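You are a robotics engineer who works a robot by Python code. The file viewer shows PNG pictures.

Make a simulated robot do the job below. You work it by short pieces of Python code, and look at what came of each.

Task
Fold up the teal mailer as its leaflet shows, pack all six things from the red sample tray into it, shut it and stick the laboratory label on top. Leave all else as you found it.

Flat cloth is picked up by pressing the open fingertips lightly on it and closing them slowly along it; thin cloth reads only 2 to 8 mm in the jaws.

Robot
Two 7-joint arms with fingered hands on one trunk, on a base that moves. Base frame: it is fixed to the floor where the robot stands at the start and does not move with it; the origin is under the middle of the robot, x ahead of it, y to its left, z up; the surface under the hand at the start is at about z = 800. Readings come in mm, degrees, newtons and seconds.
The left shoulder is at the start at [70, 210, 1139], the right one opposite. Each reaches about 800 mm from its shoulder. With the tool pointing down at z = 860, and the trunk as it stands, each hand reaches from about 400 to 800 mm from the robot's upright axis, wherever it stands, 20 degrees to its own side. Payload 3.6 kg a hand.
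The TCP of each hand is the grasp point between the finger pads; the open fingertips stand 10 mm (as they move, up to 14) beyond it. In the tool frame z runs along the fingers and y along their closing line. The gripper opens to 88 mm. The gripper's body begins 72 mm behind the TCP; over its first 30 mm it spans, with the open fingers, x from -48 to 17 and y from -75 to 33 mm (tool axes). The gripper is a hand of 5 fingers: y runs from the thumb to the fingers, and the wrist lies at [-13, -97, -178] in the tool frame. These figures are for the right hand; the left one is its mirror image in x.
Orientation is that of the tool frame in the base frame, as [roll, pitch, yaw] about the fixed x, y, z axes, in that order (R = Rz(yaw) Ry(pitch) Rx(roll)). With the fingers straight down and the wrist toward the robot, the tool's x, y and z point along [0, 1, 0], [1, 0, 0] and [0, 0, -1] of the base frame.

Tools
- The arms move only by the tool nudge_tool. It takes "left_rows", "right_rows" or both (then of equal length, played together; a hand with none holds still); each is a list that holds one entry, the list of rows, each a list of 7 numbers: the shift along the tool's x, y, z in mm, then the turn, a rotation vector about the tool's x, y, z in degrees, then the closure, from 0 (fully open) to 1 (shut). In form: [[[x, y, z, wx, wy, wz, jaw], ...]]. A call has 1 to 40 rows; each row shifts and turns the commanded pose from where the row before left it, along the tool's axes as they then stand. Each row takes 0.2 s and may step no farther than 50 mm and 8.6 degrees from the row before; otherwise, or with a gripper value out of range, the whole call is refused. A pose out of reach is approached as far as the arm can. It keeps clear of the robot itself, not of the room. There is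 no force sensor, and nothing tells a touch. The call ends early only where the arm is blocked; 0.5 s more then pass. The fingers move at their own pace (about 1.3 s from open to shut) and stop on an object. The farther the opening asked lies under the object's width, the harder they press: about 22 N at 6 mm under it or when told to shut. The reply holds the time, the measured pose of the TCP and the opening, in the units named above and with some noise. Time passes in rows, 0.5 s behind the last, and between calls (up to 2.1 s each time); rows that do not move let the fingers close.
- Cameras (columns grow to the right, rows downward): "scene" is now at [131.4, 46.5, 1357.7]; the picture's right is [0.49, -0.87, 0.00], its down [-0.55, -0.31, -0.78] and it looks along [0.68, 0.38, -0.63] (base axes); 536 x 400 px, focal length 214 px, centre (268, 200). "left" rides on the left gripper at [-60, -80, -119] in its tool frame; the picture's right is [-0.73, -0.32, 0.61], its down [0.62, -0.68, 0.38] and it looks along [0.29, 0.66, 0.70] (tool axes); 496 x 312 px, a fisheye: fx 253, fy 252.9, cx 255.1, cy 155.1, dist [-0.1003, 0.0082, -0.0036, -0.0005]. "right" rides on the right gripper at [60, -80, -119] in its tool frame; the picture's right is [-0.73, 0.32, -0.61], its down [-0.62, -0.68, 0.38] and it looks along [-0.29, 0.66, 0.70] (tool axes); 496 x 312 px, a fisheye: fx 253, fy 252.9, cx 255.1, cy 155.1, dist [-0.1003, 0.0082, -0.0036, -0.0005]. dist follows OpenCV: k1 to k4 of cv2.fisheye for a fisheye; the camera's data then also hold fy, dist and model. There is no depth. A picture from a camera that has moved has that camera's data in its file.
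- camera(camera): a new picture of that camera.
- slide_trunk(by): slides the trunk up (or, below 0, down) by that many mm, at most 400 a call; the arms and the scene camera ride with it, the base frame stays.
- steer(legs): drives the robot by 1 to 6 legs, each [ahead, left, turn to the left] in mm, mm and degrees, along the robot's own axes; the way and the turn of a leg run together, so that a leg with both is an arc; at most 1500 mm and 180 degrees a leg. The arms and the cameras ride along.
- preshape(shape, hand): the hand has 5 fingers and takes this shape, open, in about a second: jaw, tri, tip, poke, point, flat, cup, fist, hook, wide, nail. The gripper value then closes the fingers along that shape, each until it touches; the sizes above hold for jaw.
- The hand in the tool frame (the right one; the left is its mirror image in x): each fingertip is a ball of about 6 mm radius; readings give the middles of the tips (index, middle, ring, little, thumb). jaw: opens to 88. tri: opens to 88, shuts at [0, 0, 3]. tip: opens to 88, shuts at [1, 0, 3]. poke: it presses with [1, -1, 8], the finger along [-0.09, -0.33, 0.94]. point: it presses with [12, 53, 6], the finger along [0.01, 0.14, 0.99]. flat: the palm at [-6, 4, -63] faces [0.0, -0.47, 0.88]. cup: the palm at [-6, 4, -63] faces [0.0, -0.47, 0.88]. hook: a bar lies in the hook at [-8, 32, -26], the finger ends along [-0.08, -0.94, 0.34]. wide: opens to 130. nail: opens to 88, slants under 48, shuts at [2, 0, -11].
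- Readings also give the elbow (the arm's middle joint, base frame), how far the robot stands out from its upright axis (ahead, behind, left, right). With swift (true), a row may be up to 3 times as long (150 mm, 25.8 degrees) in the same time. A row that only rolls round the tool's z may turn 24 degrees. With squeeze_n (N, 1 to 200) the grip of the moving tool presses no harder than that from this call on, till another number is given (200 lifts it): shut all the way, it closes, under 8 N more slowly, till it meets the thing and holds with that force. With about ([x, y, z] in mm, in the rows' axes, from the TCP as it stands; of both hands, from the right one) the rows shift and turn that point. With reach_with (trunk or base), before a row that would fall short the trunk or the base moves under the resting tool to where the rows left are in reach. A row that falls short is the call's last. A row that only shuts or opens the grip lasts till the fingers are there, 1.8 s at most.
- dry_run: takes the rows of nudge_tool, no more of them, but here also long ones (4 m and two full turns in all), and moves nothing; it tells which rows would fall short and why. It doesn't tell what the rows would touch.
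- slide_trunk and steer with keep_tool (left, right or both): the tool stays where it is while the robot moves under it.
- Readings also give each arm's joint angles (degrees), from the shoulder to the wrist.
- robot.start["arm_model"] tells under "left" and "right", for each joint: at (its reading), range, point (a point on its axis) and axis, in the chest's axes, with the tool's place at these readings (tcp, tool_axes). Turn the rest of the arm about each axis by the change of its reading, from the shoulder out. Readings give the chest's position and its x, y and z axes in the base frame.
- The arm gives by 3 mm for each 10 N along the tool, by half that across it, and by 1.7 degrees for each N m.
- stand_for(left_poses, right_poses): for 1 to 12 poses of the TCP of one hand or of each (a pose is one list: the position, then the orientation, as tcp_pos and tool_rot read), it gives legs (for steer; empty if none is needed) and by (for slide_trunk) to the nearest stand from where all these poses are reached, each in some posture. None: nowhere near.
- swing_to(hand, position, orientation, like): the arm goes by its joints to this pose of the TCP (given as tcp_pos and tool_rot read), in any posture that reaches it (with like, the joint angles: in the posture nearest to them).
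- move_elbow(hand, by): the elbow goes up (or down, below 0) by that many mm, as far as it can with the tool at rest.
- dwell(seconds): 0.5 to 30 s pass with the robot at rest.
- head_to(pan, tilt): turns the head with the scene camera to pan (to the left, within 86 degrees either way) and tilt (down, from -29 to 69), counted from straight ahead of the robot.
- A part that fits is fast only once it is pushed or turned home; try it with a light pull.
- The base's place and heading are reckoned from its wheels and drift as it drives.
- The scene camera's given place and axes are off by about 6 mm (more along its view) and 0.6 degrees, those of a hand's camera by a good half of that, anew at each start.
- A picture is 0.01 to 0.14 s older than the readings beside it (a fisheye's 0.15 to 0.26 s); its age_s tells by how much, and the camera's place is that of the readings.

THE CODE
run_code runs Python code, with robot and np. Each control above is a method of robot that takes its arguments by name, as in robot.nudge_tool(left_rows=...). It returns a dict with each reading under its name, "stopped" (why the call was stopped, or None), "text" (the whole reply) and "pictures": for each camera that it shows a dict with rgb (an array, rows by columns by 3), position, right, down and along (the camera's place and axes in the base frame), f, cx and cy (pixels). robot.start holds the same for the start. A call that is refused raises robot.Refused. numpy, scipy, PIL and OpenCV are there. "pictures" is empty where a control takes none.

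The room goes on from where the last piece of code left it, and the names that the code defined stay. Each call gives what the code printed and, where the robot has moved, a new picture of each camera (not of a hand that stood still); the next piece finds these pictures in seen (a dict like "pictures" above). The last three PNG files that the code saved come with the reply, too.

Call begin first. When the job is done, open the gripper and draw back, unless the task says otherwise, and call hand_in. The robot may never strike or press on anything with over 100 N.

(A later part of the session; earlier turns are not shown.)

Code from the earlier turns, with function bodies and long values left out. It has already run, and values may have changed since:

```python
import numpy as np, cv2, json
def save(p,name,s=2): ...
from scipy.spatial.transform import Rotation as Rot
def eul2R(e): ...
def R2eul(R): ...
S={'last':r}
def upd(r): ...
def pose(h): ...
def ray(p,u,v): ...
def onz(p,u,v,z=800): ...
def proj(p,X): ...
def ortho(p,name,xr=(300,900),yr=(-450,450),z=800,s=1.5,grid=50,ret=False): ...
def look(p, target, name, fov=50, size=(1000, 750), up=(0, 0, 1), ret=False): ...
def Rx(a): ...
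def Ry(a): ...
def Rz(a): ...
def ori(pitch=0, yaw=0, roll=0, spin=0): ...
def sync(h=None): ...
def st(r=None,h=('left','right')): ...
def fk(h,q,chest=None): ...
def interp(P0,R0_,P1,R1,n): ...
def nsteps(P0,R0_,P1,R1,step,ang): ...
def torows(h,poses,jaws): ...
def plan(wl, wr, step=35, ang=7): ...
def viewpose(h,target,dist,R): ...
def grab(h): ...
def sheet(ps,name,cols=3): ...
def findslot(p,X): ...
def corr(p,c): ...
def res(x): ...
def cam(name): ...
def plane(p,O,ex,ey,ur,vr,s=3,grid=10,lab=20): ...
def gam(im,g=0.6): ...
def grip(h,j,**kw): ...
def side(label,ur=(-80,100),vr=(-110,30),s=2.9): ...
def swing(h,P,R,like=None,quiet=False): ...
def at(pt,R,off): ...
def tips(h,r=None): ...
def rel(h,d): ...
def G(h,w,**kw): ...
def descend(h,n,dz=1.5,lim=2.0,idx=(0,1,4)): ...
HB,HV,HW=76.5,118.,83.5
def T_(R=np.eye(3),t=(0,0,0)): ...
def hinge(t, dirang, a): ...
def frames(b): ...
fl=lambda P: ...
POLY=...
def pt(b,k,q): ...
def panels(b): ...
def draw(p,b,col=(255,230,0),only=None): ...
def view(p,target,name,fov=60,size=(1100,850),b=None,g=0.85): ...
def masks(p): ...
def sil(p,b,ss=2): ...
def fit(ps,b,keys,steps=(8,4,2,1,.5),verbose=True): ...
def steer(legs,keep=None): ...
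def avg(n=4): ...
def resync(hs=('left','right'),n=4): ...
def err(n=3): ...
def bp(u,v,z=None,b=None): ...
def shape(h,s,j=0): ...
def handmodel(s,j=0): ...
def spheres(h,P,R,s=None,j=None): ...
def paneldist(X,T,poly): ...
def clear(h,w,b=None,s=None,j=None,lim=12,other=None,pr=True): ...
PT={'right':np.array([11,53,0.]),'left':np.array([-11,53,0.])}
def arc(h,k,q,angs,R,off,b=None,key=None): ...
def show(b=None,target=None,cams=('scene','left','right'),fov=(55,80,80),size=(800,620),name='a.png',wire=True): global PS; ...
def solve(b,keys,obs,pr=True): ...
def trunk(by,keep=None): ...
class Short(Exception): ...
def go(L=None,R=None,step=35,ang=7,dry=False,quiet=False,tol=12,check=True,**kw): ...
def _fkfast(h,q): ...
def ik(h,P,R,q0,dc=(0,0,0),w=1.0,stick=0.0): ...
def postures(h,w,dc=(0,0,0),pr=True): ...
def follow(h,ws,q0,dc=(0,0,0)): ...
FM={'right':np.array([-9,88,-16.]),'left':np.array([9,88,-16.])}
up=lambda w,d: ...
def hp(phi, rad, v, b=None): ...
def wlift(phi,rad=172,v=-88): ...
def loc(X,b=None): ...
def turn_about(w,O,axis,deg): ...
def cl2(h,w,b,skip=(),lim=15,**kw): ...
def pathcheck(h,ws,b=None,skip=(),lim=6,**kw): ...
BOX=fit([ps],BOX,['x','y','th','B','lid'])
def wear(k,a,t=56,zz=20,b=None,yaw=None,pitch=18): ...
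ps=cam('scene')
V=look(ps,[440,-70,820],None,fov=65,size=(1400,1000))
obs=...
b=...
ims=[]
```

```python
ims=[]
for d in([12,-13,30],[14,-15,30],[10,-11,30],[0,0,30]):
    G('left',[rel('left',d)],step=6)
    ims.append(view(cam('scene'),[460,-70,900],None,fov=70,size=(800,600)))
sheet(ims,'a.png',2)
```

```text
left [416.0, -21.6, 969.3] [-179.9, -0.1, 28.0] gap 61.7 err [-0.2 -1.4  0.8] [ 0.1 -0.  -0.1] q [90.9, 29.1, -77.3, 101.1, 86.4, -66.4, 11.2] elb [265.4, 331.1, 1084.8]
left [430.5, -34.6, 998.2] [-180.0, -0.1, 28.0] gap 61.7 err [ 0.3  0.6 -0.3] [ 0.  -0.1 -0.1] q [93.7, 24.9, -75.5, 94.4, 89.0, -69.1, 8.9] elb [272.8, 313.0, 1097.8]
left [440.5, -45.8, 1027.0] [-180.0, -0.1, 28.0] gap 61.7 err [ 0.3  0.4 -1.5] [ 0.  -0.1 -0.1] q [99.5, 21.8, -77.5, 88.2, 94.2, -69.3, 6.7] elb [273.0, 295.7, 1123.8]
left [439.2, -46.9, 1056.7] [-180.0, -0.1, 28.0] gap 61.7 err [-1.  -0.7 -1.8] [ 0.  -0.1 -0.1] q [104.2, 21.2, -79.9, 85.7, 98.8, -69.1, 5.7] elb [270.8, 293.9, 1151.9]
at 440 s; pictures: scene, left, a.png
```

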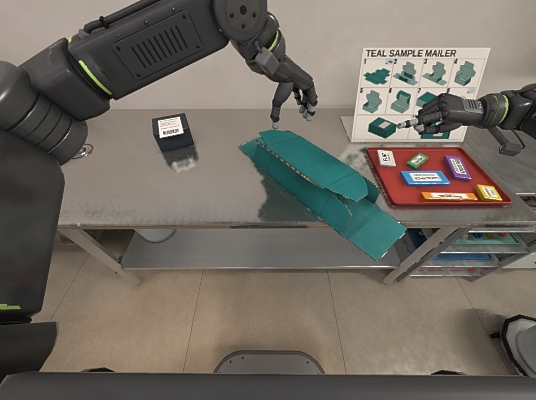

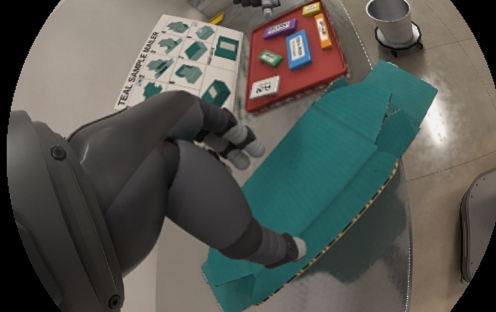

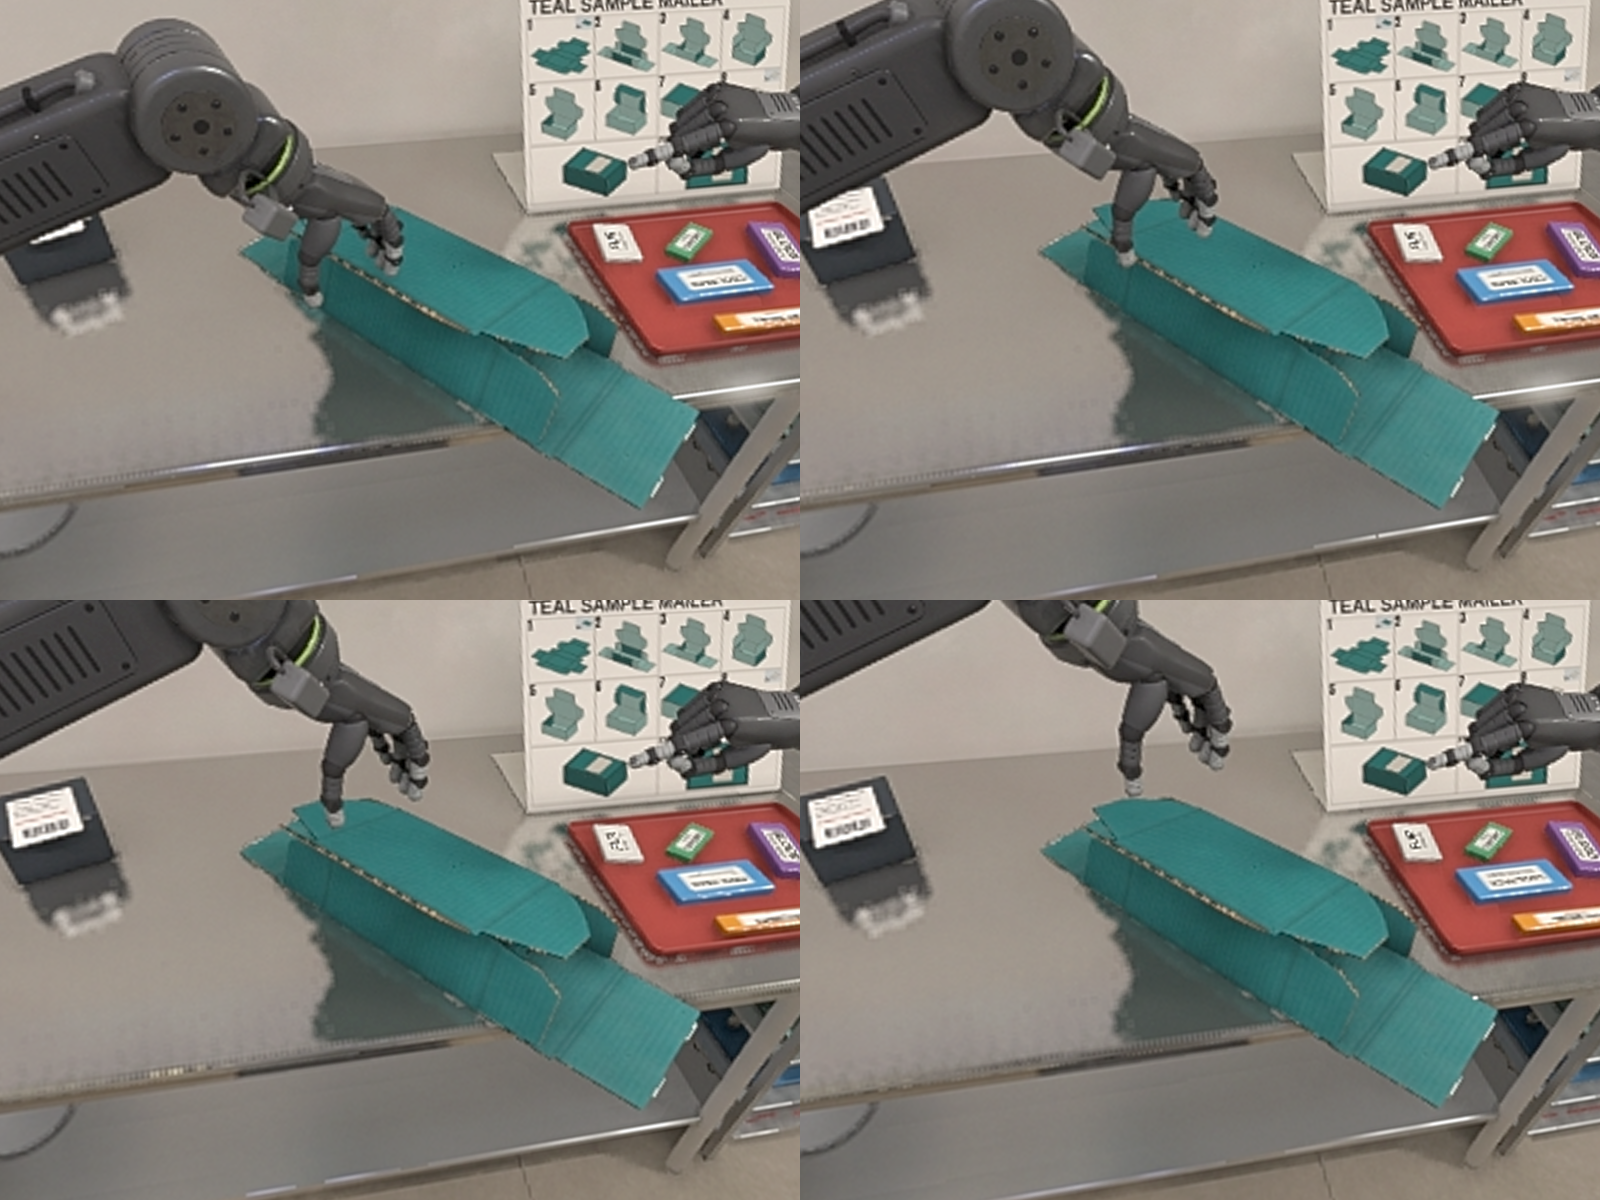

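```python
G('left',[rel('left',[-40,60,10])],step=20)
PS={c:cam(c) for c in('scene','left','right')}
b0=dict(BOX,x=495,y=-110,th=-48,z=801,pitch=0,B=105,lid=50,T=-15,F=110,DR=0)
b=fit([PS['scene'],PS['left'],PS['right']],b0,['x','y','th','B','lid','T','F'])
show(b,target=[490,-110,850],fov=(60,100,100))
```

```text
left [399.9, 12.4, 1068.3] [-180.0, -0.1, 28.0] gap 61.7 err [-0.3 -1.4 -0.2] [ 0.  -0.1 -0.1] q [107.6, 33.7, -80.0, 99.4, 103.2, -69.9, 7.9] elb [238.2, 355.1, 1154.3]
{'x': 529, 'y': -124, 'th': -50.4, 'B': 113, 'lid': 50, 'T': -12.5, 'F': 112} cost 7369
at 441 s; pictures: scene, left, a.png
```

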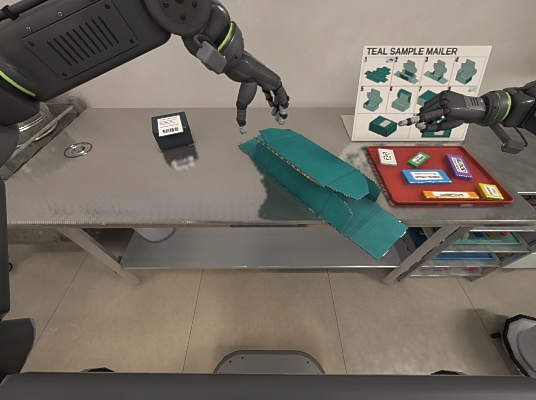

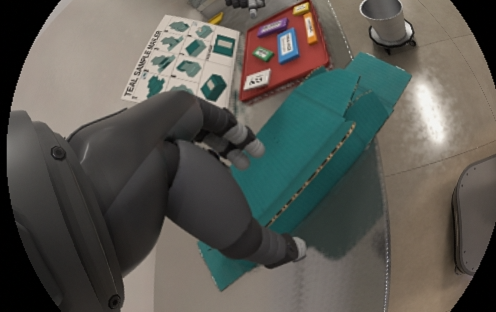

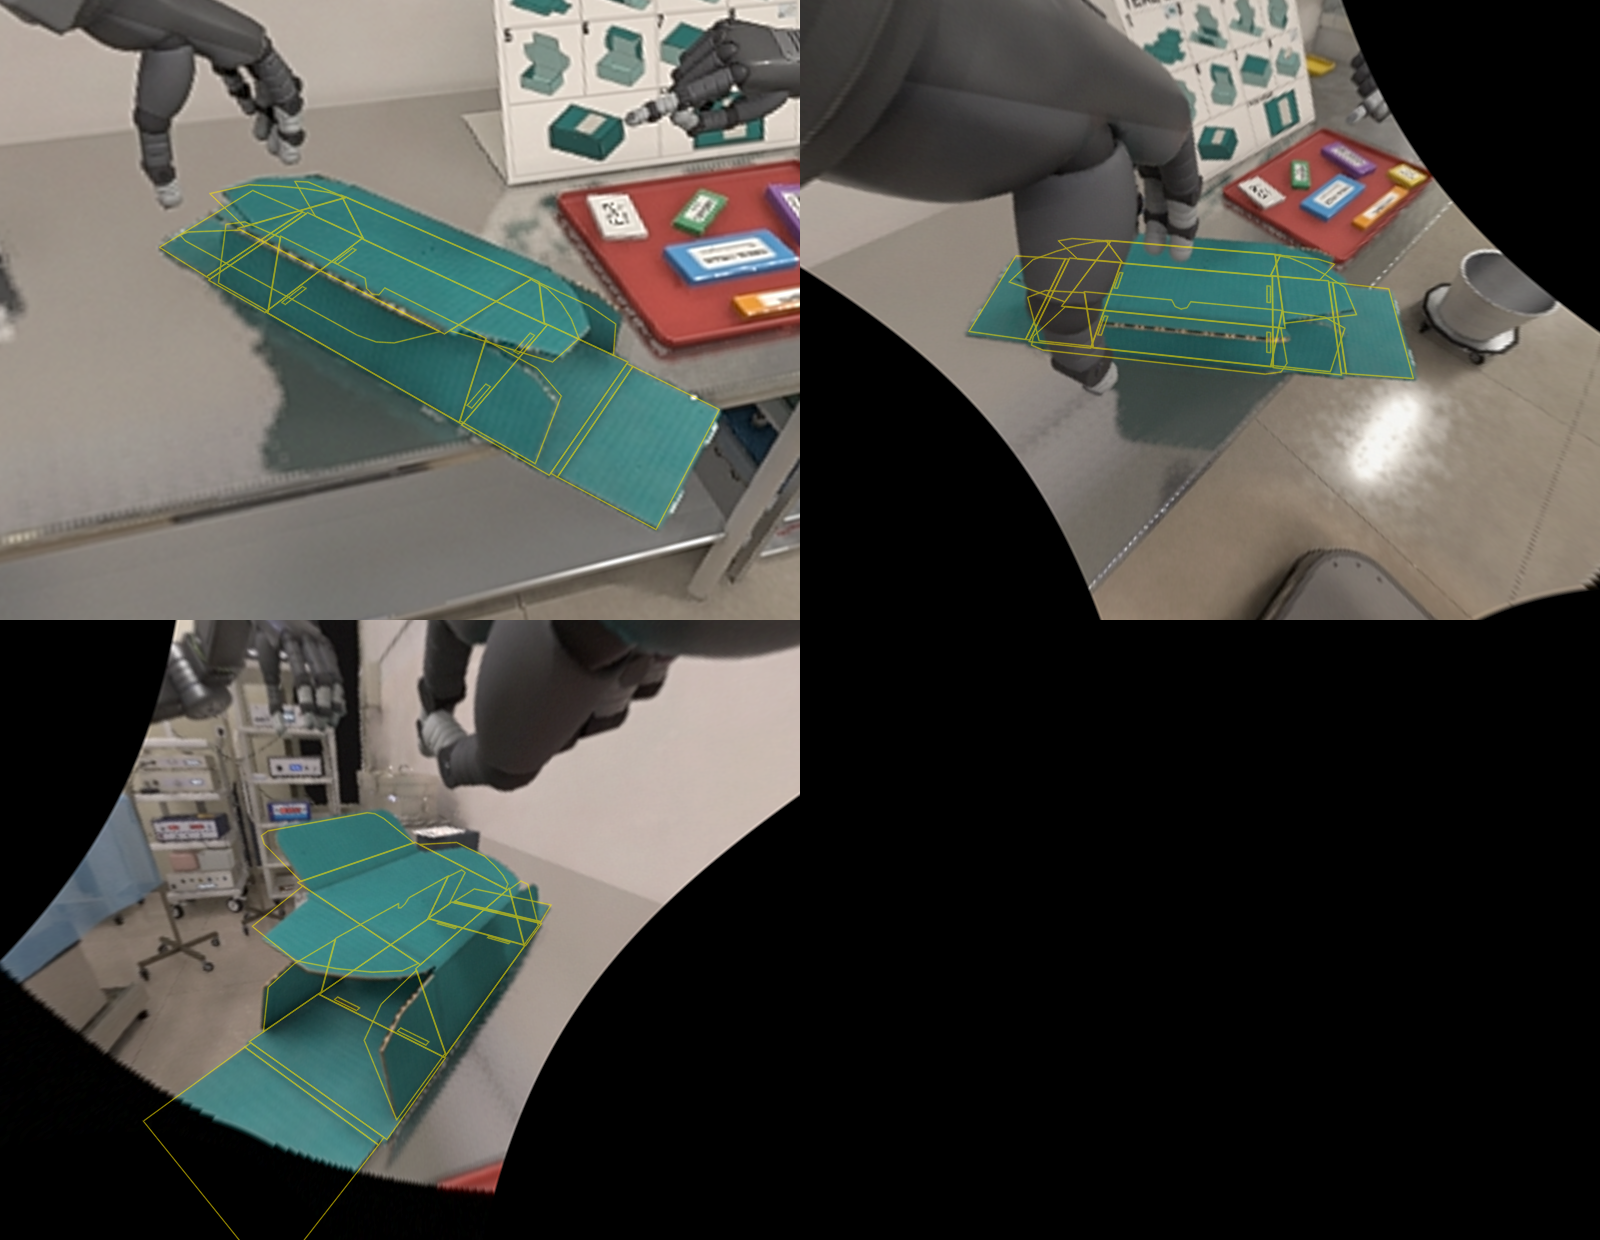

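```python
Vs=look(PS['scene'],[490,-110,850],None,fov=60,size=(800,620)); Vr=look(PS['right'],[490,-110,850],None,fov=100,size=(800,620))
obs=[(Vr,'lid',(0,-108),(432,350)),(Vr,'BR',(73,68),(383,428)),(Vr,'lid',(148.5,-108),(305,262)),(Vr,'T',(73,-96),(272,214)),(Vr,'DR',(73,116),(262,318)),
     (Vs,'T',(73,-96),(405,312)),(Vs,'lid',(148.5,-108),(460,327)),(Vs,'DR',(73,116),(556,357)),(Vs,'FR',(73,-68),(560,398))]
BOX=solve(b,['B','lid','T','F','DR'],obs)
def simpath(segs,b):
    b=dict(b); out=[b]
    for (cu,cv),ang in segs:
        n=int(np.ceil(abs(ang)/2))
        for i in range(n):
            P=pt(b,'base',(cu,cv))[:2]; c=np.array([b['x'],b['y']]); c=P+Rz(ang/n)[:2,:2]@(c-P); b=dict(b,x=c[0],y=c[1],th=b['th']+ang/n); out.append(b)
    return out
def traydist(b):
    P=panels(b)['IR']; Q=np.concatenate([np.linspace(P[i],P[(i+1)%4],20) for i in range(4)])
    return np.min(np.hypot(np.maximum(432-Q[:,0],0),np.maximum(Q[:,1]+358,0))-14)
for segs in([((-72,-188),50.4)],[((-100,-400),8),((-70,-170),42.4)],[((-120,-450),8),((-80,-165),42.4)]):
    o=simpath(segs,BOX); print(segs,round(o[-1]['x']),round(o[-1]['y']),'tray',round(min(traydist(x) for x in o)))
def wpush(b,v=62,zz=38): return (pt(b,'base',(HB-zz*np.tan(np.radians(b['B']-90))+13,v,zz)),ori(0,b['th']+92))
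for bb in(o[0],o[len(o)//2],o[-1]):
    w=wpush(bb); print(w[0],cl2('right',w,bb,s='jaw',j=0,lim=20)); postures('right',w,dc=(60,0,0))
```

```text
{'B': 100.9, 'lid': 65.3, 'T': -27.0, 'F': 109.1, 'DR': 5.2} res [ 6.3 -4.7 -2.9 -3.9  2.8  5.5  1.3 -5.6  2.6  0.7 -7.9 -0.3 -5.1 -2.1  2.9  0.3 -0.9 -1. ]
[((-72, -188), 50.4)] 410 0 tray 4
[((-100, -400), 8), ((-70, -170), 42.4)] 404 18 tray 28
[((-120, -450), 8), ((-80, -165), 42.4)] 407 30 tray 30
[ 629.2 -147.8  839. ] [(-1.7, 'B', 'f0'), (-0.9, 'BL', 'f0'), (6.3, 'B', 'th'), (7.6, 'lid', 'f0'), (9.2, 'B', 'thb')]
  margin 30 [ 82.  34. -85.  70.  88. -51.  -8.] elbow [ 310. -365. 1030.] wrist [ 565. -222. 1017.]
  margin 1 [ 89.  34. -98.  70. -82.  45. 171.] elbow [ 313. -364. 1058.] wrist [ 565. -222. 1017.]
[570.6   2.1 839. ] [(-1.7, 'B', 'f0'), (-0.9, 'BL', 'f0'), (6.3, 'B', 'th'), (7.6, 'lid', 'f0'), (9.2, 'B', 'thb')]
  margin 28 [ 83.  21. -87.  72.  96. -53. -21.] elbow [ 338. -299. 1030.] wrist [ 544.  -92. 1017.]
  margin 17 [  96.   19. -109.   72.  -64.   40.  155.] elbow [ 342. -291. 1086.] wrist [ 544.  -92. 1017.]
[489.7  92.1 839. ] [(-1.7, 'B', 'f0'), (-0.9, 'BL', 'f0'), (6.3, 'B', 'th'), (7.6, 'lid', 'f0'), (9.2, 'B', 'thb')]
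  margin 33 [  94.   11. -105.   75.  -59.   46.  139.] elbow [ 350. -244. 1078.] wrist [ 506.   -4. 1017.]
  margin 25 [ 84.  12. -90.  75. 105. -56. -36.] elbow [ 348. -250. 1034.] wrist [ 506.   -4. 1017.]
at 441 s; pictures: none, as the robot has not moved
```

```python
def obst(Sp):
    # rough boxes of other things: leaflet, tray, dispenser, wall
    B={'leaflet':((730,-720,800),(930,-300,1090)),'tray':((418,-690,800),(690,-343,828)),'dispenser':((665,280,800),(830,430,865)),'wall':((993,-2000,0),(1200,2000,2500)),'table':((367,-730,765),(993,900,800))}
    out={}
    for k,(lo,hi) in B.items():
        d=np.linalg.norm(np.maximum(np.maximum(np.array(lo)-Sp[:,:3],Sp[:,:3]-np.array(hi)),0),axis=1)-Sp[:,3]; out[k]=d.min()
    return out
def armspheres(h,q):
    P,R,pts=fk(h,q); Sp,nm=spheres(h,P,R)
    A=np.array([[*x,48] for x in np.linspace(pts[3],pts[5],8)]+[[*x,55] for x in np.linspace(pts[1],pts[3],6)])
    return np.vstack([Sp,A]),P
def qclear(h,q,b=None):
    Sp,P=armspheres(h,q); F=frames(b or BOX)
    d={'box':min((paneldist(Sp[::2,:3],F[k],POLY[k])-Sp[::2,3]).min() for k in POLY)}; d.update(obst(Sp))
    o='left' if h=='right' else 'right'; So,_=armspheres(o,S['last'][o+'_joint angles'])
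    d['other']=(np.linalg.norm(Sp[:,None,:3]-So[None,:,:3],axis=2)-Sp[:,None,3]-So[None,:,3]).min(); return d
_swing=swing
def sswing(h,w,like,need=60,do=True):
    q0=np.array(S['last'][h+'_joint angles']); q1,e,m,_=ik(h,w[0],w[1],like,stick=0.03)
    D={}
    for t in np.linspace(0,1,13):
        for k,v in qclear(h,q0+(q1-q0)*t).items(): D[k]=min(D.get(k,1e9),v)
    print('swing',h,q0.round(),'->',q1.round(),'e %.1f'%e,{k:round(v) for k,v in D.items()})
    if e>3 or min(D.values())<need: raise Short('swing not safe')
    if do: return _swing(h,w[0],w[1],like=q1)
del swing
G('left',[([330,300,1080],ori(5,-45))])
G('right',[([400,-400,1080],ori(25,60))])
w=(np.array([400,-400,1090.]),ori(5,37)); o_=postures('right',w)
sswing('right',w,[70,70,-70,105,90,-55,0],need=100)
steer([[60,0,0]]); resync(); shape('right','jaw');
```

```text
left [328.7, 300.2, 1080.3] [174.9, 0.2, 45.0] gap 61.7 err [-1.3  0.2  0.3] [-0.2  0.1  0. ] q [106.0, 83.6, -71.0, 114.1, 114.0, -78.8, -8.0] elb [40.7, 506.9, 1095.4]
right [399.4, -401.4, 1080.5] [154.9, -0.1, 150.1] gap 0.0 err [-0.6 -1.4  0.5] [0.1 0.  0.1] q [125.4, 80.2, -107.2, 78.7, -34.0, 75.9, 120.3] elb [51.6, -510.6, 1107.9]
  margin 21 [ -5. 126.   4.  89. -26.  56. 135.] elbow [  26. -461. 1247.] wrist [ 318. -477. 1259.]
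  margin 16 [-12. 113.  26.  89. 133. -65. -31.] elbow [  35. -494. 1187.] wrist [ 318. -477. 1259.]
  margin 4 [ 131.   77. -104.   89.  -65.   77.  158.] elbow [  60. -507. 1125.] wrist [ 318. -477. 1259.]
  margin 3 [127.  77. -99.  89. 114. -78. -22.] elbow [  62. -508. 1121.] wrist [ 318. -477. 1259.]
swing right [ 125.   80. -107.   79.  -34.   76.  120.] -> [115.  77. -84.  89. 111. -81. -20.] e 0.1 {'box': 228, 'leaflet': 202, 'tray': 260, 'dispenser': 711, 'wall': 429, 'table': 288, 'other': 311}
right [400.3, -399.3, 1089.3] [175.0, 0.4, 127.1] gap 0.0 err [ 0.3  0.7 -0.7] [-0.3 -0.2  0.1] q [116.3, 77.8, -85.4, 89.3, 111.5, -80.9, -20.9] elb [65.7, -505.5, 1109.4]
base [-26.4, -3.7, -0.3] None
left [391.1, 298.5, 1081.4] [174.9, 0.1, 44.9] gap 61.7 err [0. 0. 0.] [0. 0. 0.] q [106.3, 83.3, -71.3, 113.8, 114.0, -79.0, -8.1] elb [102.5, 507.6, 1092.8]
right [460.1, -402.4, 1090.5] [175.1, 0.0, 127.0] gap 0.0 err [0. 0. 0.] [0. 0. 0.] q [116.3, 77.5, -85.4, 88.8, 111.6, -81.3, -20.9] elb [123.1, -506.6, 1108.8]
right jaw [[5.4, 49.2, 1.2], [-8.7, 50.3, 3.0], [-22.6, 49.3, 0.2], [-35.4, 48.4, -16.3], [-0.1, -51.3, 0.9]] None
at 456 s; pictures: scene, right, left
```

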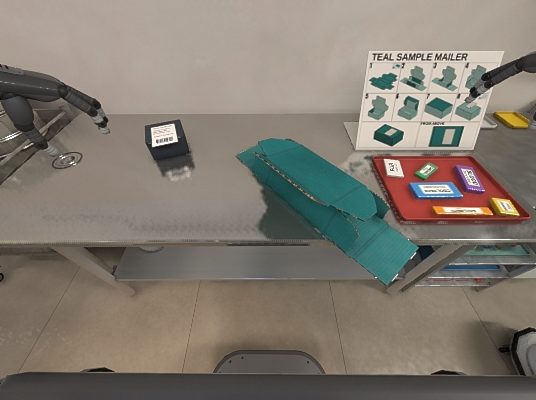

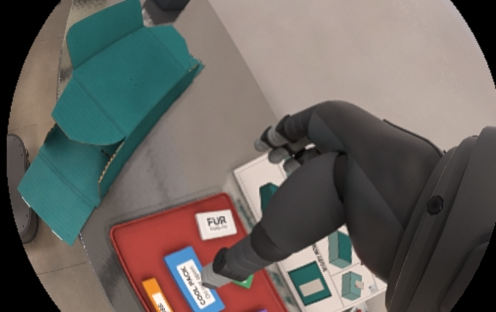

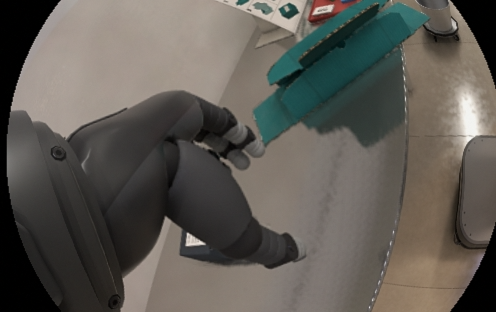

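```python
ps=cam('scene'); BOX=fit([ps,cam('right')],BOX,['x','y','th'],steps=(2,1,.5))
def wpush(b,v=62,zz=30,off=0): return (pt(b,'base',(HB-zz*np.tan(np.radians(b['B']-90))+10+off,v,zz)),ori(0,b['th']+87))
w=wpush(BOX,off=20); ws=[([560,-260,1020],ori(2,37)),up(w,130),w]
pathcheck('right',ws,lim=15); print(cl2('right',wpush(BOX),BOX))
G('right',ws,step=25)
show(BOX,cams=('scene','right'),fov=(65,100),target=pt(BOX,'base',(50,30,40)))
```

```text
{'x': 523, 'y': -123.5, 'th': -49.8} cost 4811
right path 32 steps; worst []
[(-0.9, 'B', 'th'), (-0.4, 'B', 'f0'), (0.2, 'BL', 'f0'), (3.0, 'B', 'thb'), (5.4, 'lid', 'thb')]
right [636.0, -160.4, 829.4] [179.8, 0.0, 127.1] gap 85.6 err [ 0.6  0.  -1.6] [ 0.1 -0.2 -0.1] q [88.6, 35.5, -97.8, 70.1, 94.1, -44.2, -3.9] elb [304.5, -368.3, 1049.5]
at 461 s; pictures: scene, right, a.png
```

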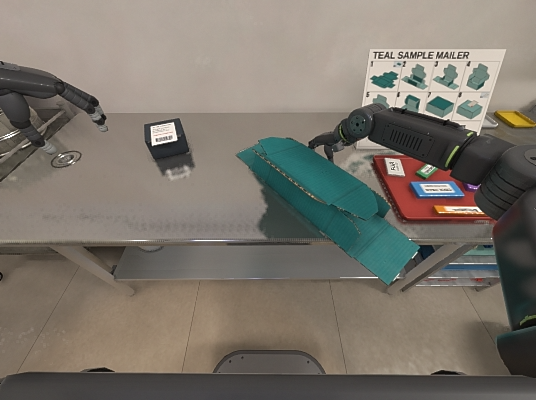

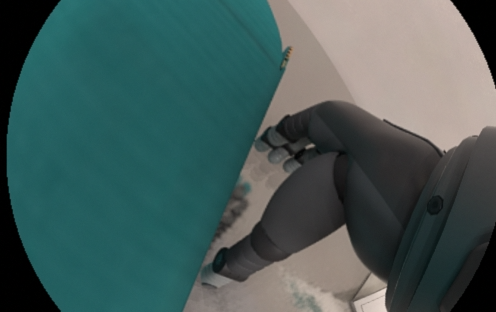

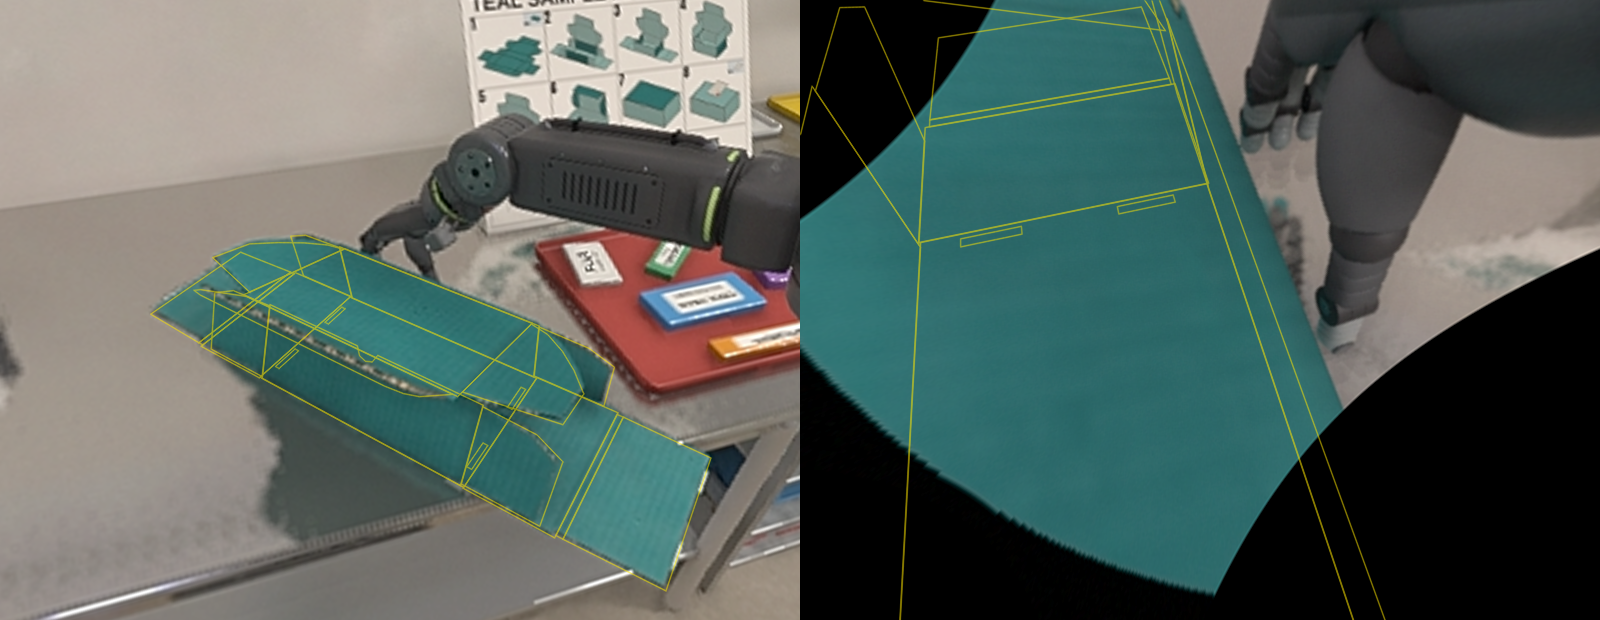

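```python
BOX.update(x=527,y=-125,th=-50.2)
o=simpath([((-120,-450),8),((-80,-170),12)],BOX)
G('right',[wpush(b_) for b_ in o],step=9,ang=2)
ps=cam('scene'); BOX=fit([ps],o[-1],['x','y','th']); print({k:round(o[-1][k]) for k in('x','y','th')}); view(ps,pt(BOX,'base',(0,0,40)),'a.png',fov=75,b=BOX)
```

```text
right [577.6, -18.9, 831.2] [-179.9, 0.4, 146.7] gap 83.7 err [-0.2  1.7  0.2] [-0.3 -0.3 -0.1] q [88.1, 25.4, -96.4, 77.7, 93.1, -45.6, -6.2] elb [332.6, -320.7, 1048.3]
{'x': np.float64(473.8), 'y': np.float64(-34.6), 'th': -30.2} cost 2047
{'x': 477, 'y': -34, 'th': -30}
at 466 s; pictures: scene, right, a.png
```

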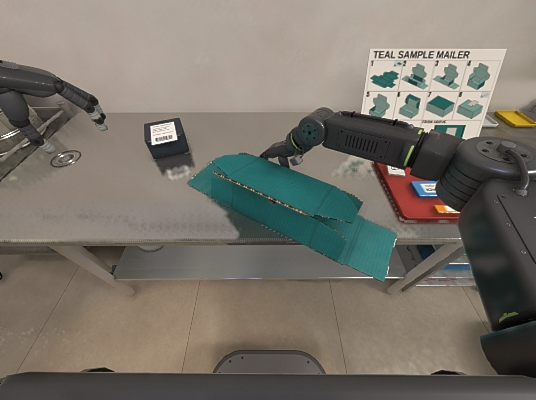

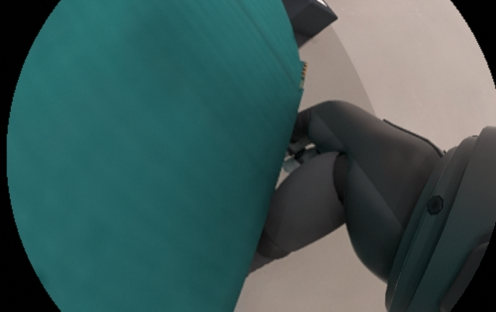

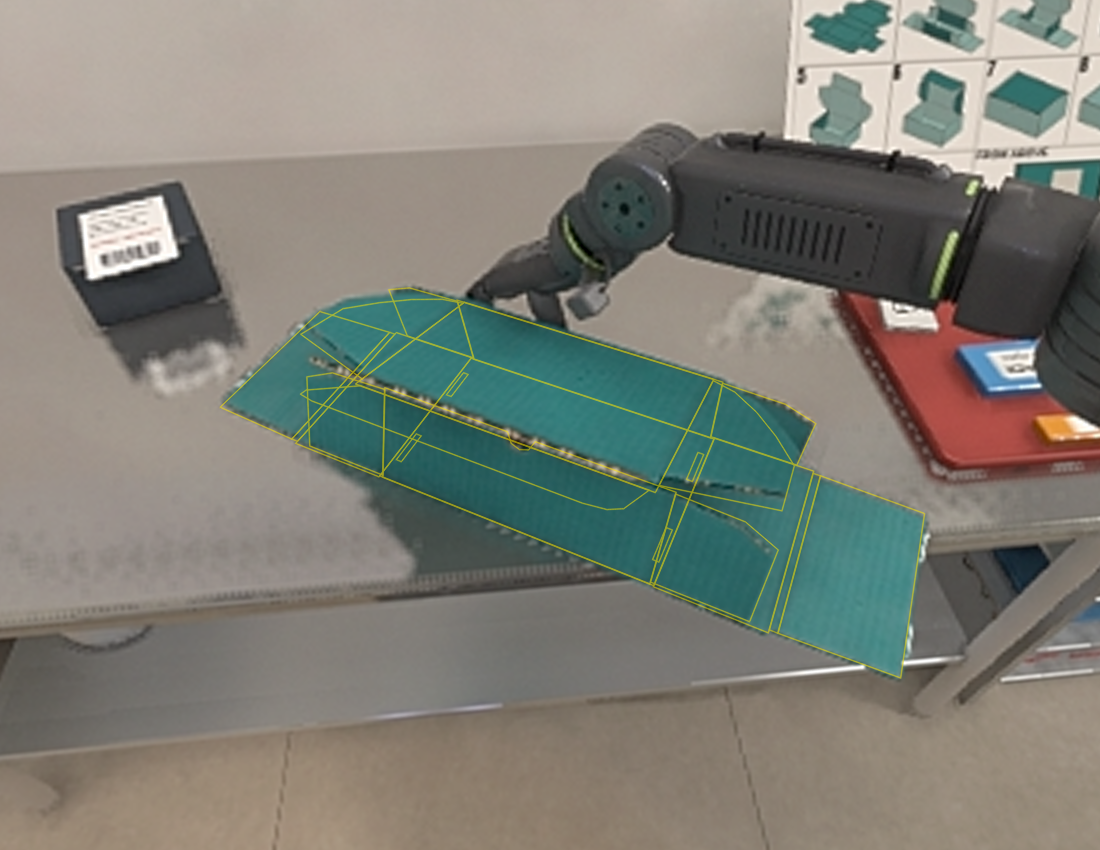

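```python
BOX.update(lid=60,T=-33,F=107)
for k in range(2):
    o=simpath([((-65,-110),15)],BOX)
    G('right',[wpush(b_,off=1) for b_ in o[1:]],step=9,ang=2)
    ps=cam('scene'); BOX=fit([ps],o[-1],['x','y','th']); print({k:round(o[-1][k]) for k in('x','y','th')})
    if BOX['x']<430: break
view(ps,pt(BOX,'base',(0,0,40)),'a.png',fov=75,b=BOX)
```

```text
right [549.8, 30.8, 831.1] [-180.0, 0.2, 161.7] gap 83.7 err [0.8 0.3 0.1] [-0.1 -0.2 -0.1] q [86.7, 19.5, -94.4, 75.0, 101.0, -48.5, -21.5] elb [340.7, -288.9, 1040.3]
{'x': np.float64(449.9), 'y': np.float64(-13.9), 'th': -17.3} cost 1926
{'x': 454, 'y': -8, 'th': -15}
right [509.2, 68.5, 830.8] [179.9, 0.0, 174.5] gap 83.7 err [ 0.6  2.1 -0.2] [ 0.1 -0.  -0.2] q [84.9, 16.4, -91.9, 77.5, 103.3, -52.2, -29.9] elb [344.6, -272.6, 1035.4]
{'x': np.float64(420.5), 'y': np.float64(-0.3), 'th': -4.4} cost 2101
{'x': 424, 'y': 8, 'th': -2}
at 470 s; pictures: scene, right, a.png
```

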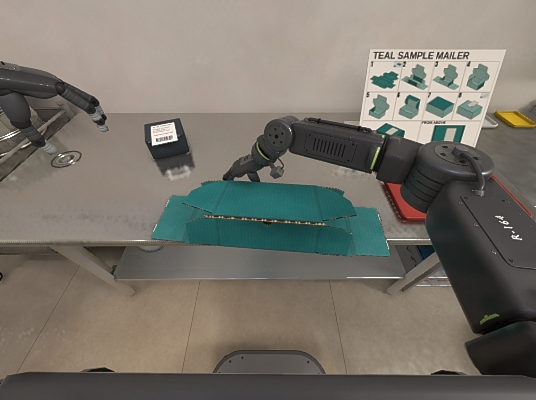

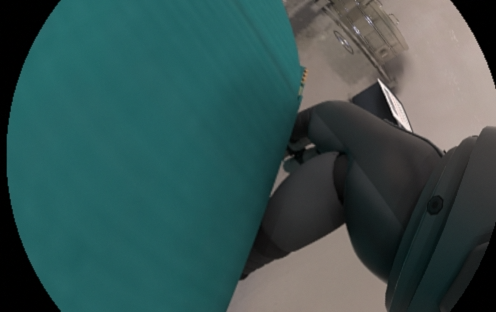

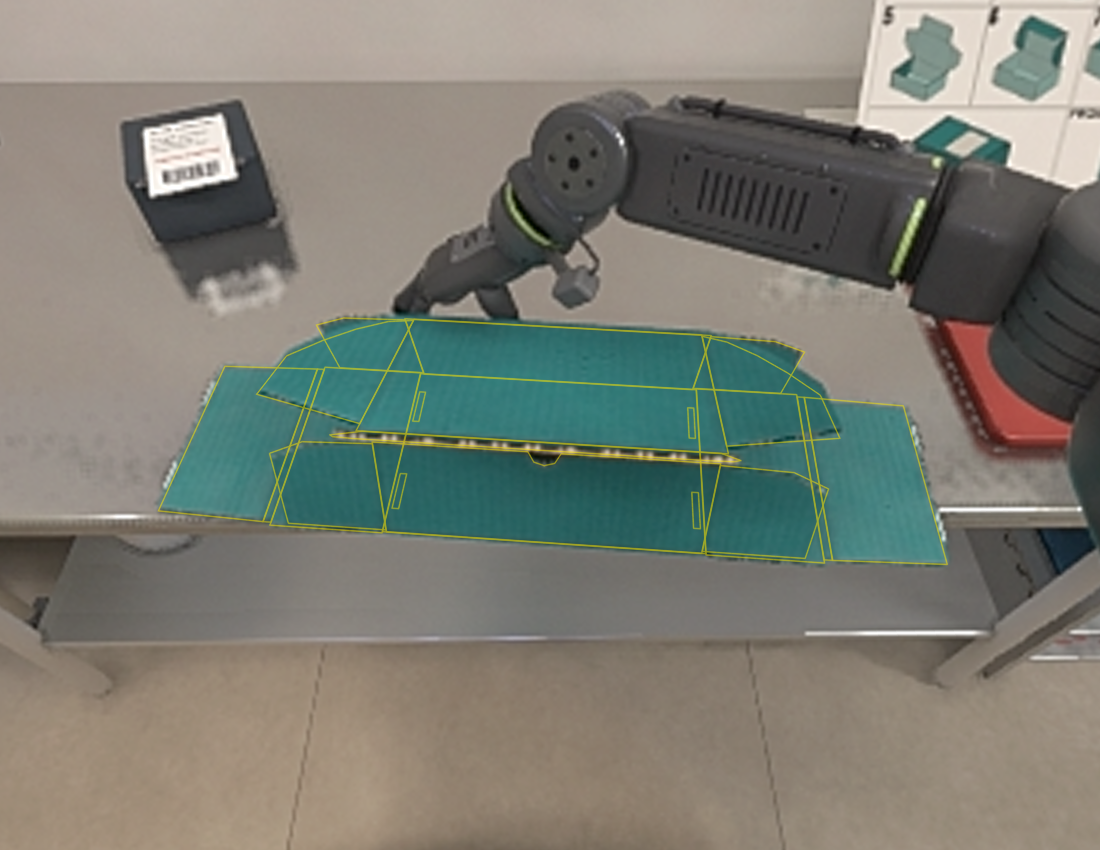

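```python
BOX={k:float(v) for k,v in BOX.items()}
G('right',[rel('right',[25,0,0]),rel('right',[25,0,150]),([520,-260,1020],ori(5,75))],step=25)
shape('left','flat')
for u,v,yw,pi in[(5,45,-86,18),(10,45,-84,18),(10,55,-82,18),(5,55,-85,20)]:
    w=at(bp(u,v,802),ori(pi,yw+BOX['th']),FM['left']); print(u,v,yw,cl2('left',w,BOX,('base','table','SL'),lim=20))
wH=at(bp(8,50,801.5),ori(18,-84+BOX['th']),FM['left'])
d=frames(BOX)['base'][:3,1]
w1=up(wH,d*170+[0,0,14]); w0=up(wH,d*190+[0,0,120])
pathcheck('left',[w0,w1,up(wH,14)],skip=('base','table','SL','IL','ML'),lim=10)
follow('left',[w0,w1,wH],S['last']['left_joint angles'])
show(BOX,cams=('scene','right'),fov=(65,100),target=pt(BOX,'base',(0,0,60)))
```

```text
right [520.6, -259.1, 1019.6] [174.8, 0.0, 165.2] gap 83.7 err [ 0.6  0.9 -0.4] [ 0.2 -0.1  0.2] q [104.6, 56.1, -88.8, 77.9, 128.4, -78.1, -52.0] elb [231.3, -451.5, 1113.4]
left flat [[-9.8, 80.6, -20.7], [9.2, 89.8, -17.6], [28.3, 82.0, -20.2], [44.3, 60.1, -25.9], [-35.1, 47.3, -39.6]] None
5 45 -86 [(18.5, 'DL', 'wrist'), (19.8, 'IL', 'wrist'), (19.9, 'ML', 'wrist')]
10 45 -84 [(18.3, 'DL', 'wrist'), (19.8, 'IL', 'wrist'), (19.9, 'ML', 'wrist')]
10 55 -82 [(19.8, 'IL', 'wrist')]
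5 55 -85 [(14.0, 'IL', 'wrist'), (15.9, 'ML', 'wrist'), (18.6, 'ML', 'palm'), (18.8, 'IL', 'palm')]
left path 34 steps; worst []
  e 0.1 m 5 [ 78.  74. -83.  86. 142. -76. -87.] elb [ 154.  494. 1045.] wr [ 444.  464. 1018.]
  e 0.0 m 11 [ 53.  68. -68.  83. 136. -70. -94.] elb [163. 481. 991.] wr [443. 444. 912.]
  e 0.0 m 28 [ 46.  55. -62. 101. 114. -53. -67.] elb [194. 444. 938.] wr [430. 275. 898.]
at 477 s; pictures: scene, right, left, a.png
```

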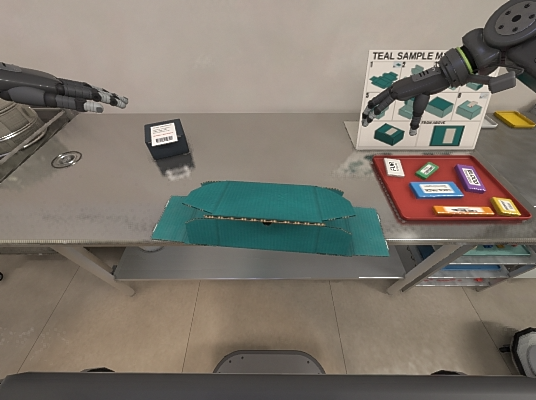

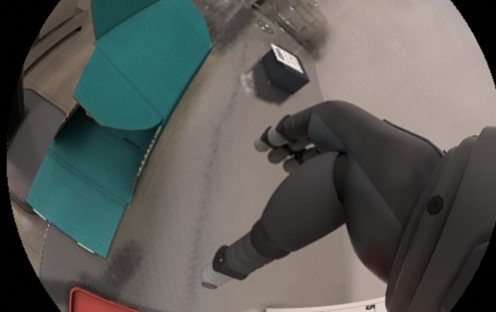

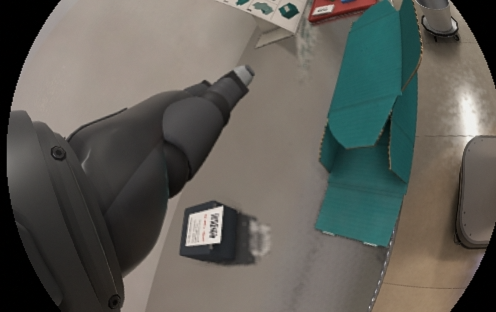

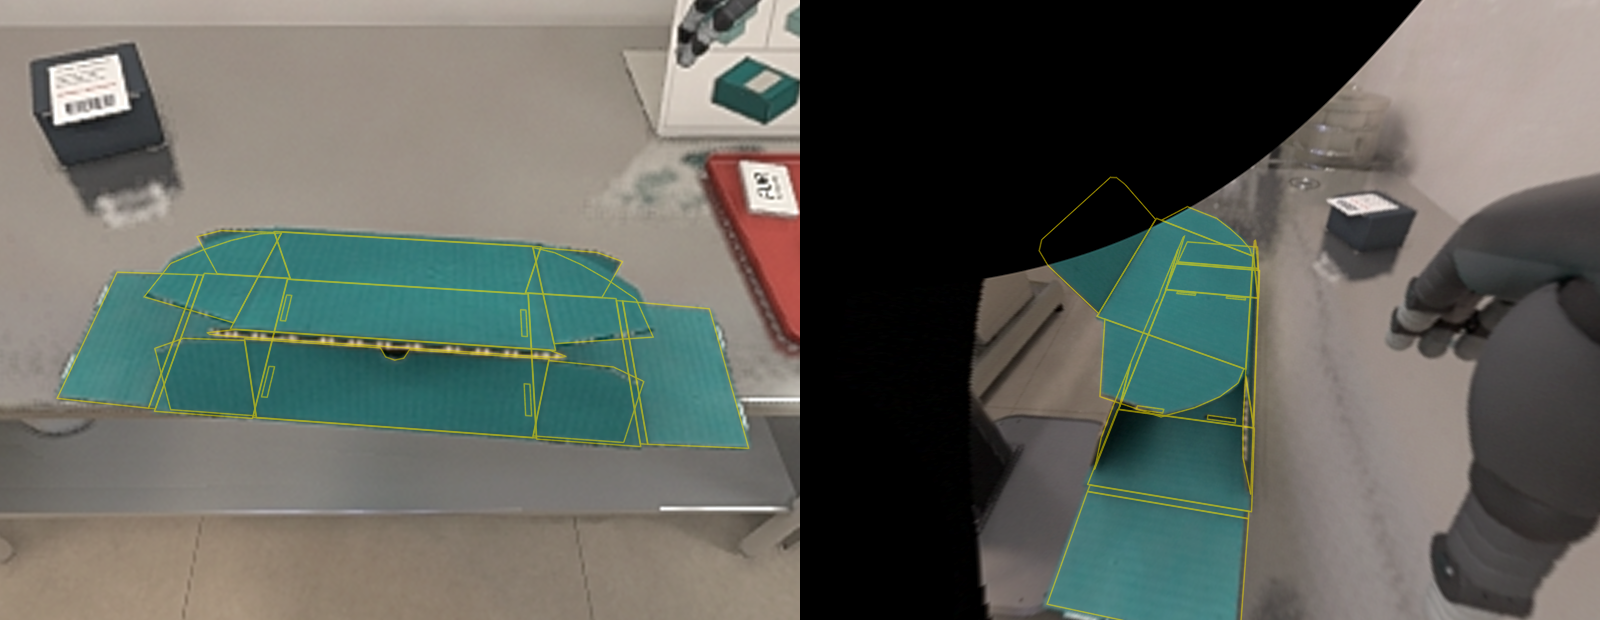

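```python
G('left',[w0,w1],step=25,ang=5); G('left',[up(wH,14)],step=15); G('left',[wH],step=4); print(err(2)); print(tips('left').round(1))
shape('right','point')
def wopen(B,lid,l=132,v=-88,gap=7.5):
    b=dict(BOX,B=B,lid=lid); a=B+lid
    return at(pt(b,'lid',(l,v,gap)),ori(np.interp(a,[90,160],[35,55]),np.interp(a,[105,160],[32,62])),PT['right']),b
seq=[(101,60),(92,52),(82,45),(70,42),(58,42),(48,42)]
for B_,l_ in seq:
    w,b_=wopen(B_,l_); print(B_,l_,cl2('right',w,b_))
wa,_=wopen(101,60,v=-135,gap=22); wb,_=wopen(101,60,gap=22); wa=up(wa,[-35,-15,0])
print(cl2('right',wa,BOX),cl2('right',wb,BOX))
postures('right',wa)
follow('right',[wa]+[wopen(*s_)[0] for s_ in seq],[31,60,-90,125,-70,-20,114])
```

```text
left [435.2, 297.8, 773.4] [162.0, 0.1, 1.7] gap 80.4 err [1.1 0.9 0.3] [-0.   0.1  0.1] q [68.9, 69.8, -89.3, 83.5, 144.2, -65.5, -97.9] elb [171.4, 485.0, 1015.9]
left [420.7, 125.9, 770.3] [162.1, 0.1, 1.7] gap 80.4 err [-0.4 -1.5 -2.8] [0.1 0.1 0.1] q [73.2, 59.3, -95.6, 103.7, 132.0, -40.6, -74.6] elb [217.7, 455.4, 1005.3]
left [420.0, 127.8, 759.8] [161.3, -0.2, 2.0] gap 80.4 err [-1.1  0.4  0.7] [-0.7 -0.2  0.4] q [70.5, 59.0, -94.5, 102.3, 133.2, -40.2, -77.7] elb [216.7, 455.5, 996.9]
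{'left': array([ 0.4, -0.2,  2. ]), 'right': array([ 0.2,  0.4, -0.8])}
[[413.8  57.  807.1]
 [433.1  48.2 807.6]
 [452.   57.5 806.6]
 [468.5  78.8 809. ]
 [389.   94.3 814.3]]
right point [[11.4, 52.3, 0.3], [-7.6, -6.2, -49.0], [-20.8, -8.5, -51.8], [-31.4, -7.6, -56.4], [15.1, 26.7, -23.1]] None
101 60 [(-6.9, 'lid', 'f0'), (-6.7, 'DR', 'curl2'), (-6.6, 'DR', 'curl3'), (-4.2, 'DR', 'f0'), (-0.6, 'DR', 'curl1')]
92 52 [(-6.8, 'DR', 'curl3'), (-5.0, 'DR', 'curl2'), (-4.0, 'lid', 'f0'), (-3.1, 'T', 'f0'), (0.6, 'DR', 'f0')]
82 45 [(-0.3, 'lid', 'f0'), (0.9, 'T', 'f0'), (1.2, 'DR', 'curl2'), (2.0, 'DR', 'curl3'), (6.2, 'DR', 'f0')]
70 42 [(0.2, 'lid', 'f0'), (4.1, 'T', 'f0'), (9.1, 'DR', 'curl2'), (10.2, 'DR', 'f0'), (10.8, 'DR', 'curl3')]
58 42 [(0.2, 'lid', 'f0'), (5.9, 'T', 'f0'), (12.3, 'DR', 'f0'), (13.0, 'DR', 'curl2')]
48 42 [(0.2, 'lid', 'f0'), (7.3, 'T', 'f0'), (13.3, 'DR', 'f0'), (13.7, 'DR', 'curl2')]
[] [(-4.5, 'DR', 'curl3'), (-4.5, 'DR', 'palm'), (-0.4, 'FR', 'curl3'), (2.3, 'FR', 'curl2'), (2.4, 'DR', 'curl2')]
  margin 10 [ 12.  96. -59. 134.  40.  39.  14.] elbow [  55. -523. 1067.] wrist [ 216. -360.  884.]
  margin 10 [-32.  31.  21. 134. 120. -55. -72.] elbow [ -70. -382.  826.] wrist [ 216. -360.  884.]
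  margin 0 [ -44.  119.  -17.  134. -115.  -61.  172.] elbow [ 159. -488. 1141.] wrist [ 216. -360.  884.]
  e 0.1 m 0 [ -44.  119.  -17.  134. -115.  -61.  172.] elb [ 159. -488. 1141.] wr [ 216. -360.  884.]
  e 0.0 m 6 [ -58.  121.    9.  135. -100.  -51.  166.] elb [ 195. -475. 1122.] wr [ 259. -298.  898.]
  e 0.0 m 2 [-46. 111.  12. 142. -81. -34. 156.] elb [ 145. -499. 1120.] wr [ 256. -286.  954.]
  e 2.9 m 0 [-43. 110.  23. 144. -44. -27. 131.] elb [ 140. -500. 1125.] wr [ 270. -268. 1001.]
  e 0.0 m 2 [-42. 118.  30. 142. -17. -34. 119.] elb [ 166. -480. 1158.] wr [ 290. -245. 1034.]
  e 0.0 m 9 [-45. 123.  36. 135.  -5. -33. 114.] elb [ 187. -463. 1172.] wr [ 324. -236. 1049.]
  e 0.0 m 17 [-48. 126.  39. 127.   1. -27. 111.] elb [ 202. -452. 1175.] wr [ 360. -237. 1055.]
at 489 s; pictures: scene, right, left
```

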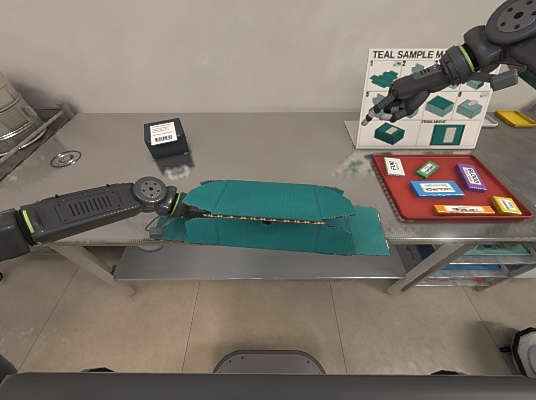

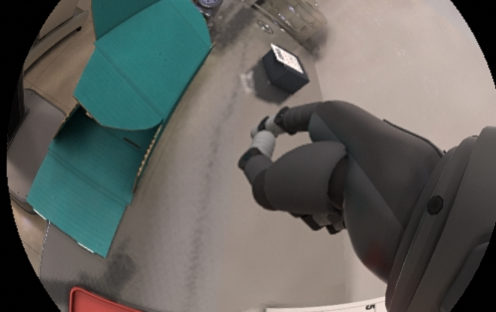

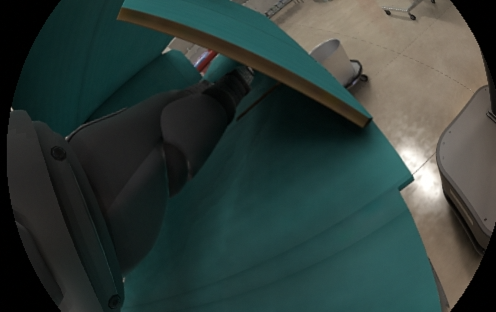

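```python
def wlid(B,lid,tau=0,l=85,t=20,n=0,dip=0,b=None):
    b=dict(b or BOX,B=B,lid=lid); T=frames(b)['lid']; ex,ey,ez=T[:3,0],T[:3,1],T[:3,2]
    R=np.stack([ex,-ez,ey],1); R=Rot.from_rotvec(-ey*np.radians(tau)).as_matrix()@R
    eu=frames(b)['base'][:3,0]; R=Rot.from_rotvec(-eu*np.radians(dip)).as_matrix()@R
    return ((T@np.array([l,-108-t,n,1.]))[:3],R),b
for tau,dip,n in[(-31,8,-3),(-28,10,-3),(-31,12,-4),(-35,8,-4)]:
    w,b_=wlid(101,60,tau,dip=dip,n=n,t=24); print(tau,dip,loc(w[0]),cl2('right',w,b_,s='jaw',j=0.55),w[1][:,2].round(2))
w,b_=wlid(101,60,-31,dip=8,n=-3,t=24); o_=postures('right',w)
ws=[wlid(100,a,-25,dip=dp)[0] for a,dp in((55,8),(35,4),(15,0),(-10,0),(-40,0))]
for o1 in o_[:2]: print(); follow('right',ws,o1[1])
print(S['last']['right_joint angles'])
```

```text
-31 8 [ -18.8 -132.   112.5] [(-0.9, 'DR', 'thb'), (4.3, 'DR', 'f3'), (6.6, 'DR', 'th'), (8.1, 'DR', 'f2'), (10.7, 'IR', 'wrist2')] [ 0.1  1.  -0.1]
-28 10 [ -18.8 -132.   112.5] [(-1.5, 'DR', 'thb'), (5.9, 'DR', 'th'), (7.0, 'DR', 'f3'), (9.8, 'DR', 'f2'), (13.4, 'FR', 'thb')] [ 0.1  1.  -0.2]
-31 12 [ -18.5 -132.   113.4] [(-4.5, 'DR', 'thb'), (2.6, 'DR', 'th'), (6.2, 'DR', 'f3'), (9.1, 'DR', 'f2')] [ 0.1  1.  -0.2]
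-35 8 [ -18.5 -132.   113.4] [(-3.0, 'DR', 'thb'), (2.3, 'DR', 'f3'), (4.4, 'DR', 'th'), (6.8, 'DR', 'f2'), (13.9, 'DR', 'f1')] [ 0.1  1.  -0.1]
  margin 23 [ 19.  70. -49. 121.  38.  31.  73.] elbow [ 100. -497.  948.] wrist [ 311. -311.  867.]
  margin 23 [ -7.  23.   5. 121. 115. -47. -21.] elbow [  34. -335.  776.] wrist [ 311. -311.  867.]

  e 0.0 m 23 [ 21.  70. -50. 121.  38.  29.  73.] elb [ 104. -495.  947.] wr [ 316. -307.  873.]
  e 0.0 m 17 [ 25.  73. -49. 127.  59.  17.  76.] elb [ 106. -502.  966.] wr [ 312. -301.  911.]
  e 0.0 m 16 [ 30.  72. -46. 128.  76.   2.  83.] elb [ 115. -501.  970.] wr [ 327. -300.  948.]
  e 0.0 m 22 [ 28.  60. -28. 122.  85. -32.  95.] elb [ 141. -475.  927.] wr [ 366. -303.  998.]
  e 0.0 m 37 [ 60.  61. -57. 106. 106. -44. 107.] elb [ 197. -472.  987.] wr [ 436. -308. 1029.]

  e 0.0 m 23 [ -6.  23.   5. 121. 114. -46. -19.] elb [  41. -336.  776.] wr [ 316. -307.  873.]
  e 0.0 m 17 [ -4.  30.   2. 127.  98. -36.  19.] elb [  53. -370.  793.] wr [ 312. -301.  911.]
  e 0.0 m 16 [  4.  46.  -8. 128.  85. -28.  60.] elb [  87. -434.  847.] wr [ 327. -300.  948.]
  e 0.0 m 22 [ 27.  59. -26. 122.  84. -33.  95.] elb [ 140. -473.  921.] wr [ 366. -303.  998.]
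  e 0.0 m 37 [ 60.  61. -57. 106. 106. -44. 107.] elb [ 197. -472.  987.] wr [ 436. -308. 1029.]
[104.9, 55.9, -88.8, 77.7, 128.3, -78.5, -51.8]
at 489 s; pictures: none, as the robot has not moved
```

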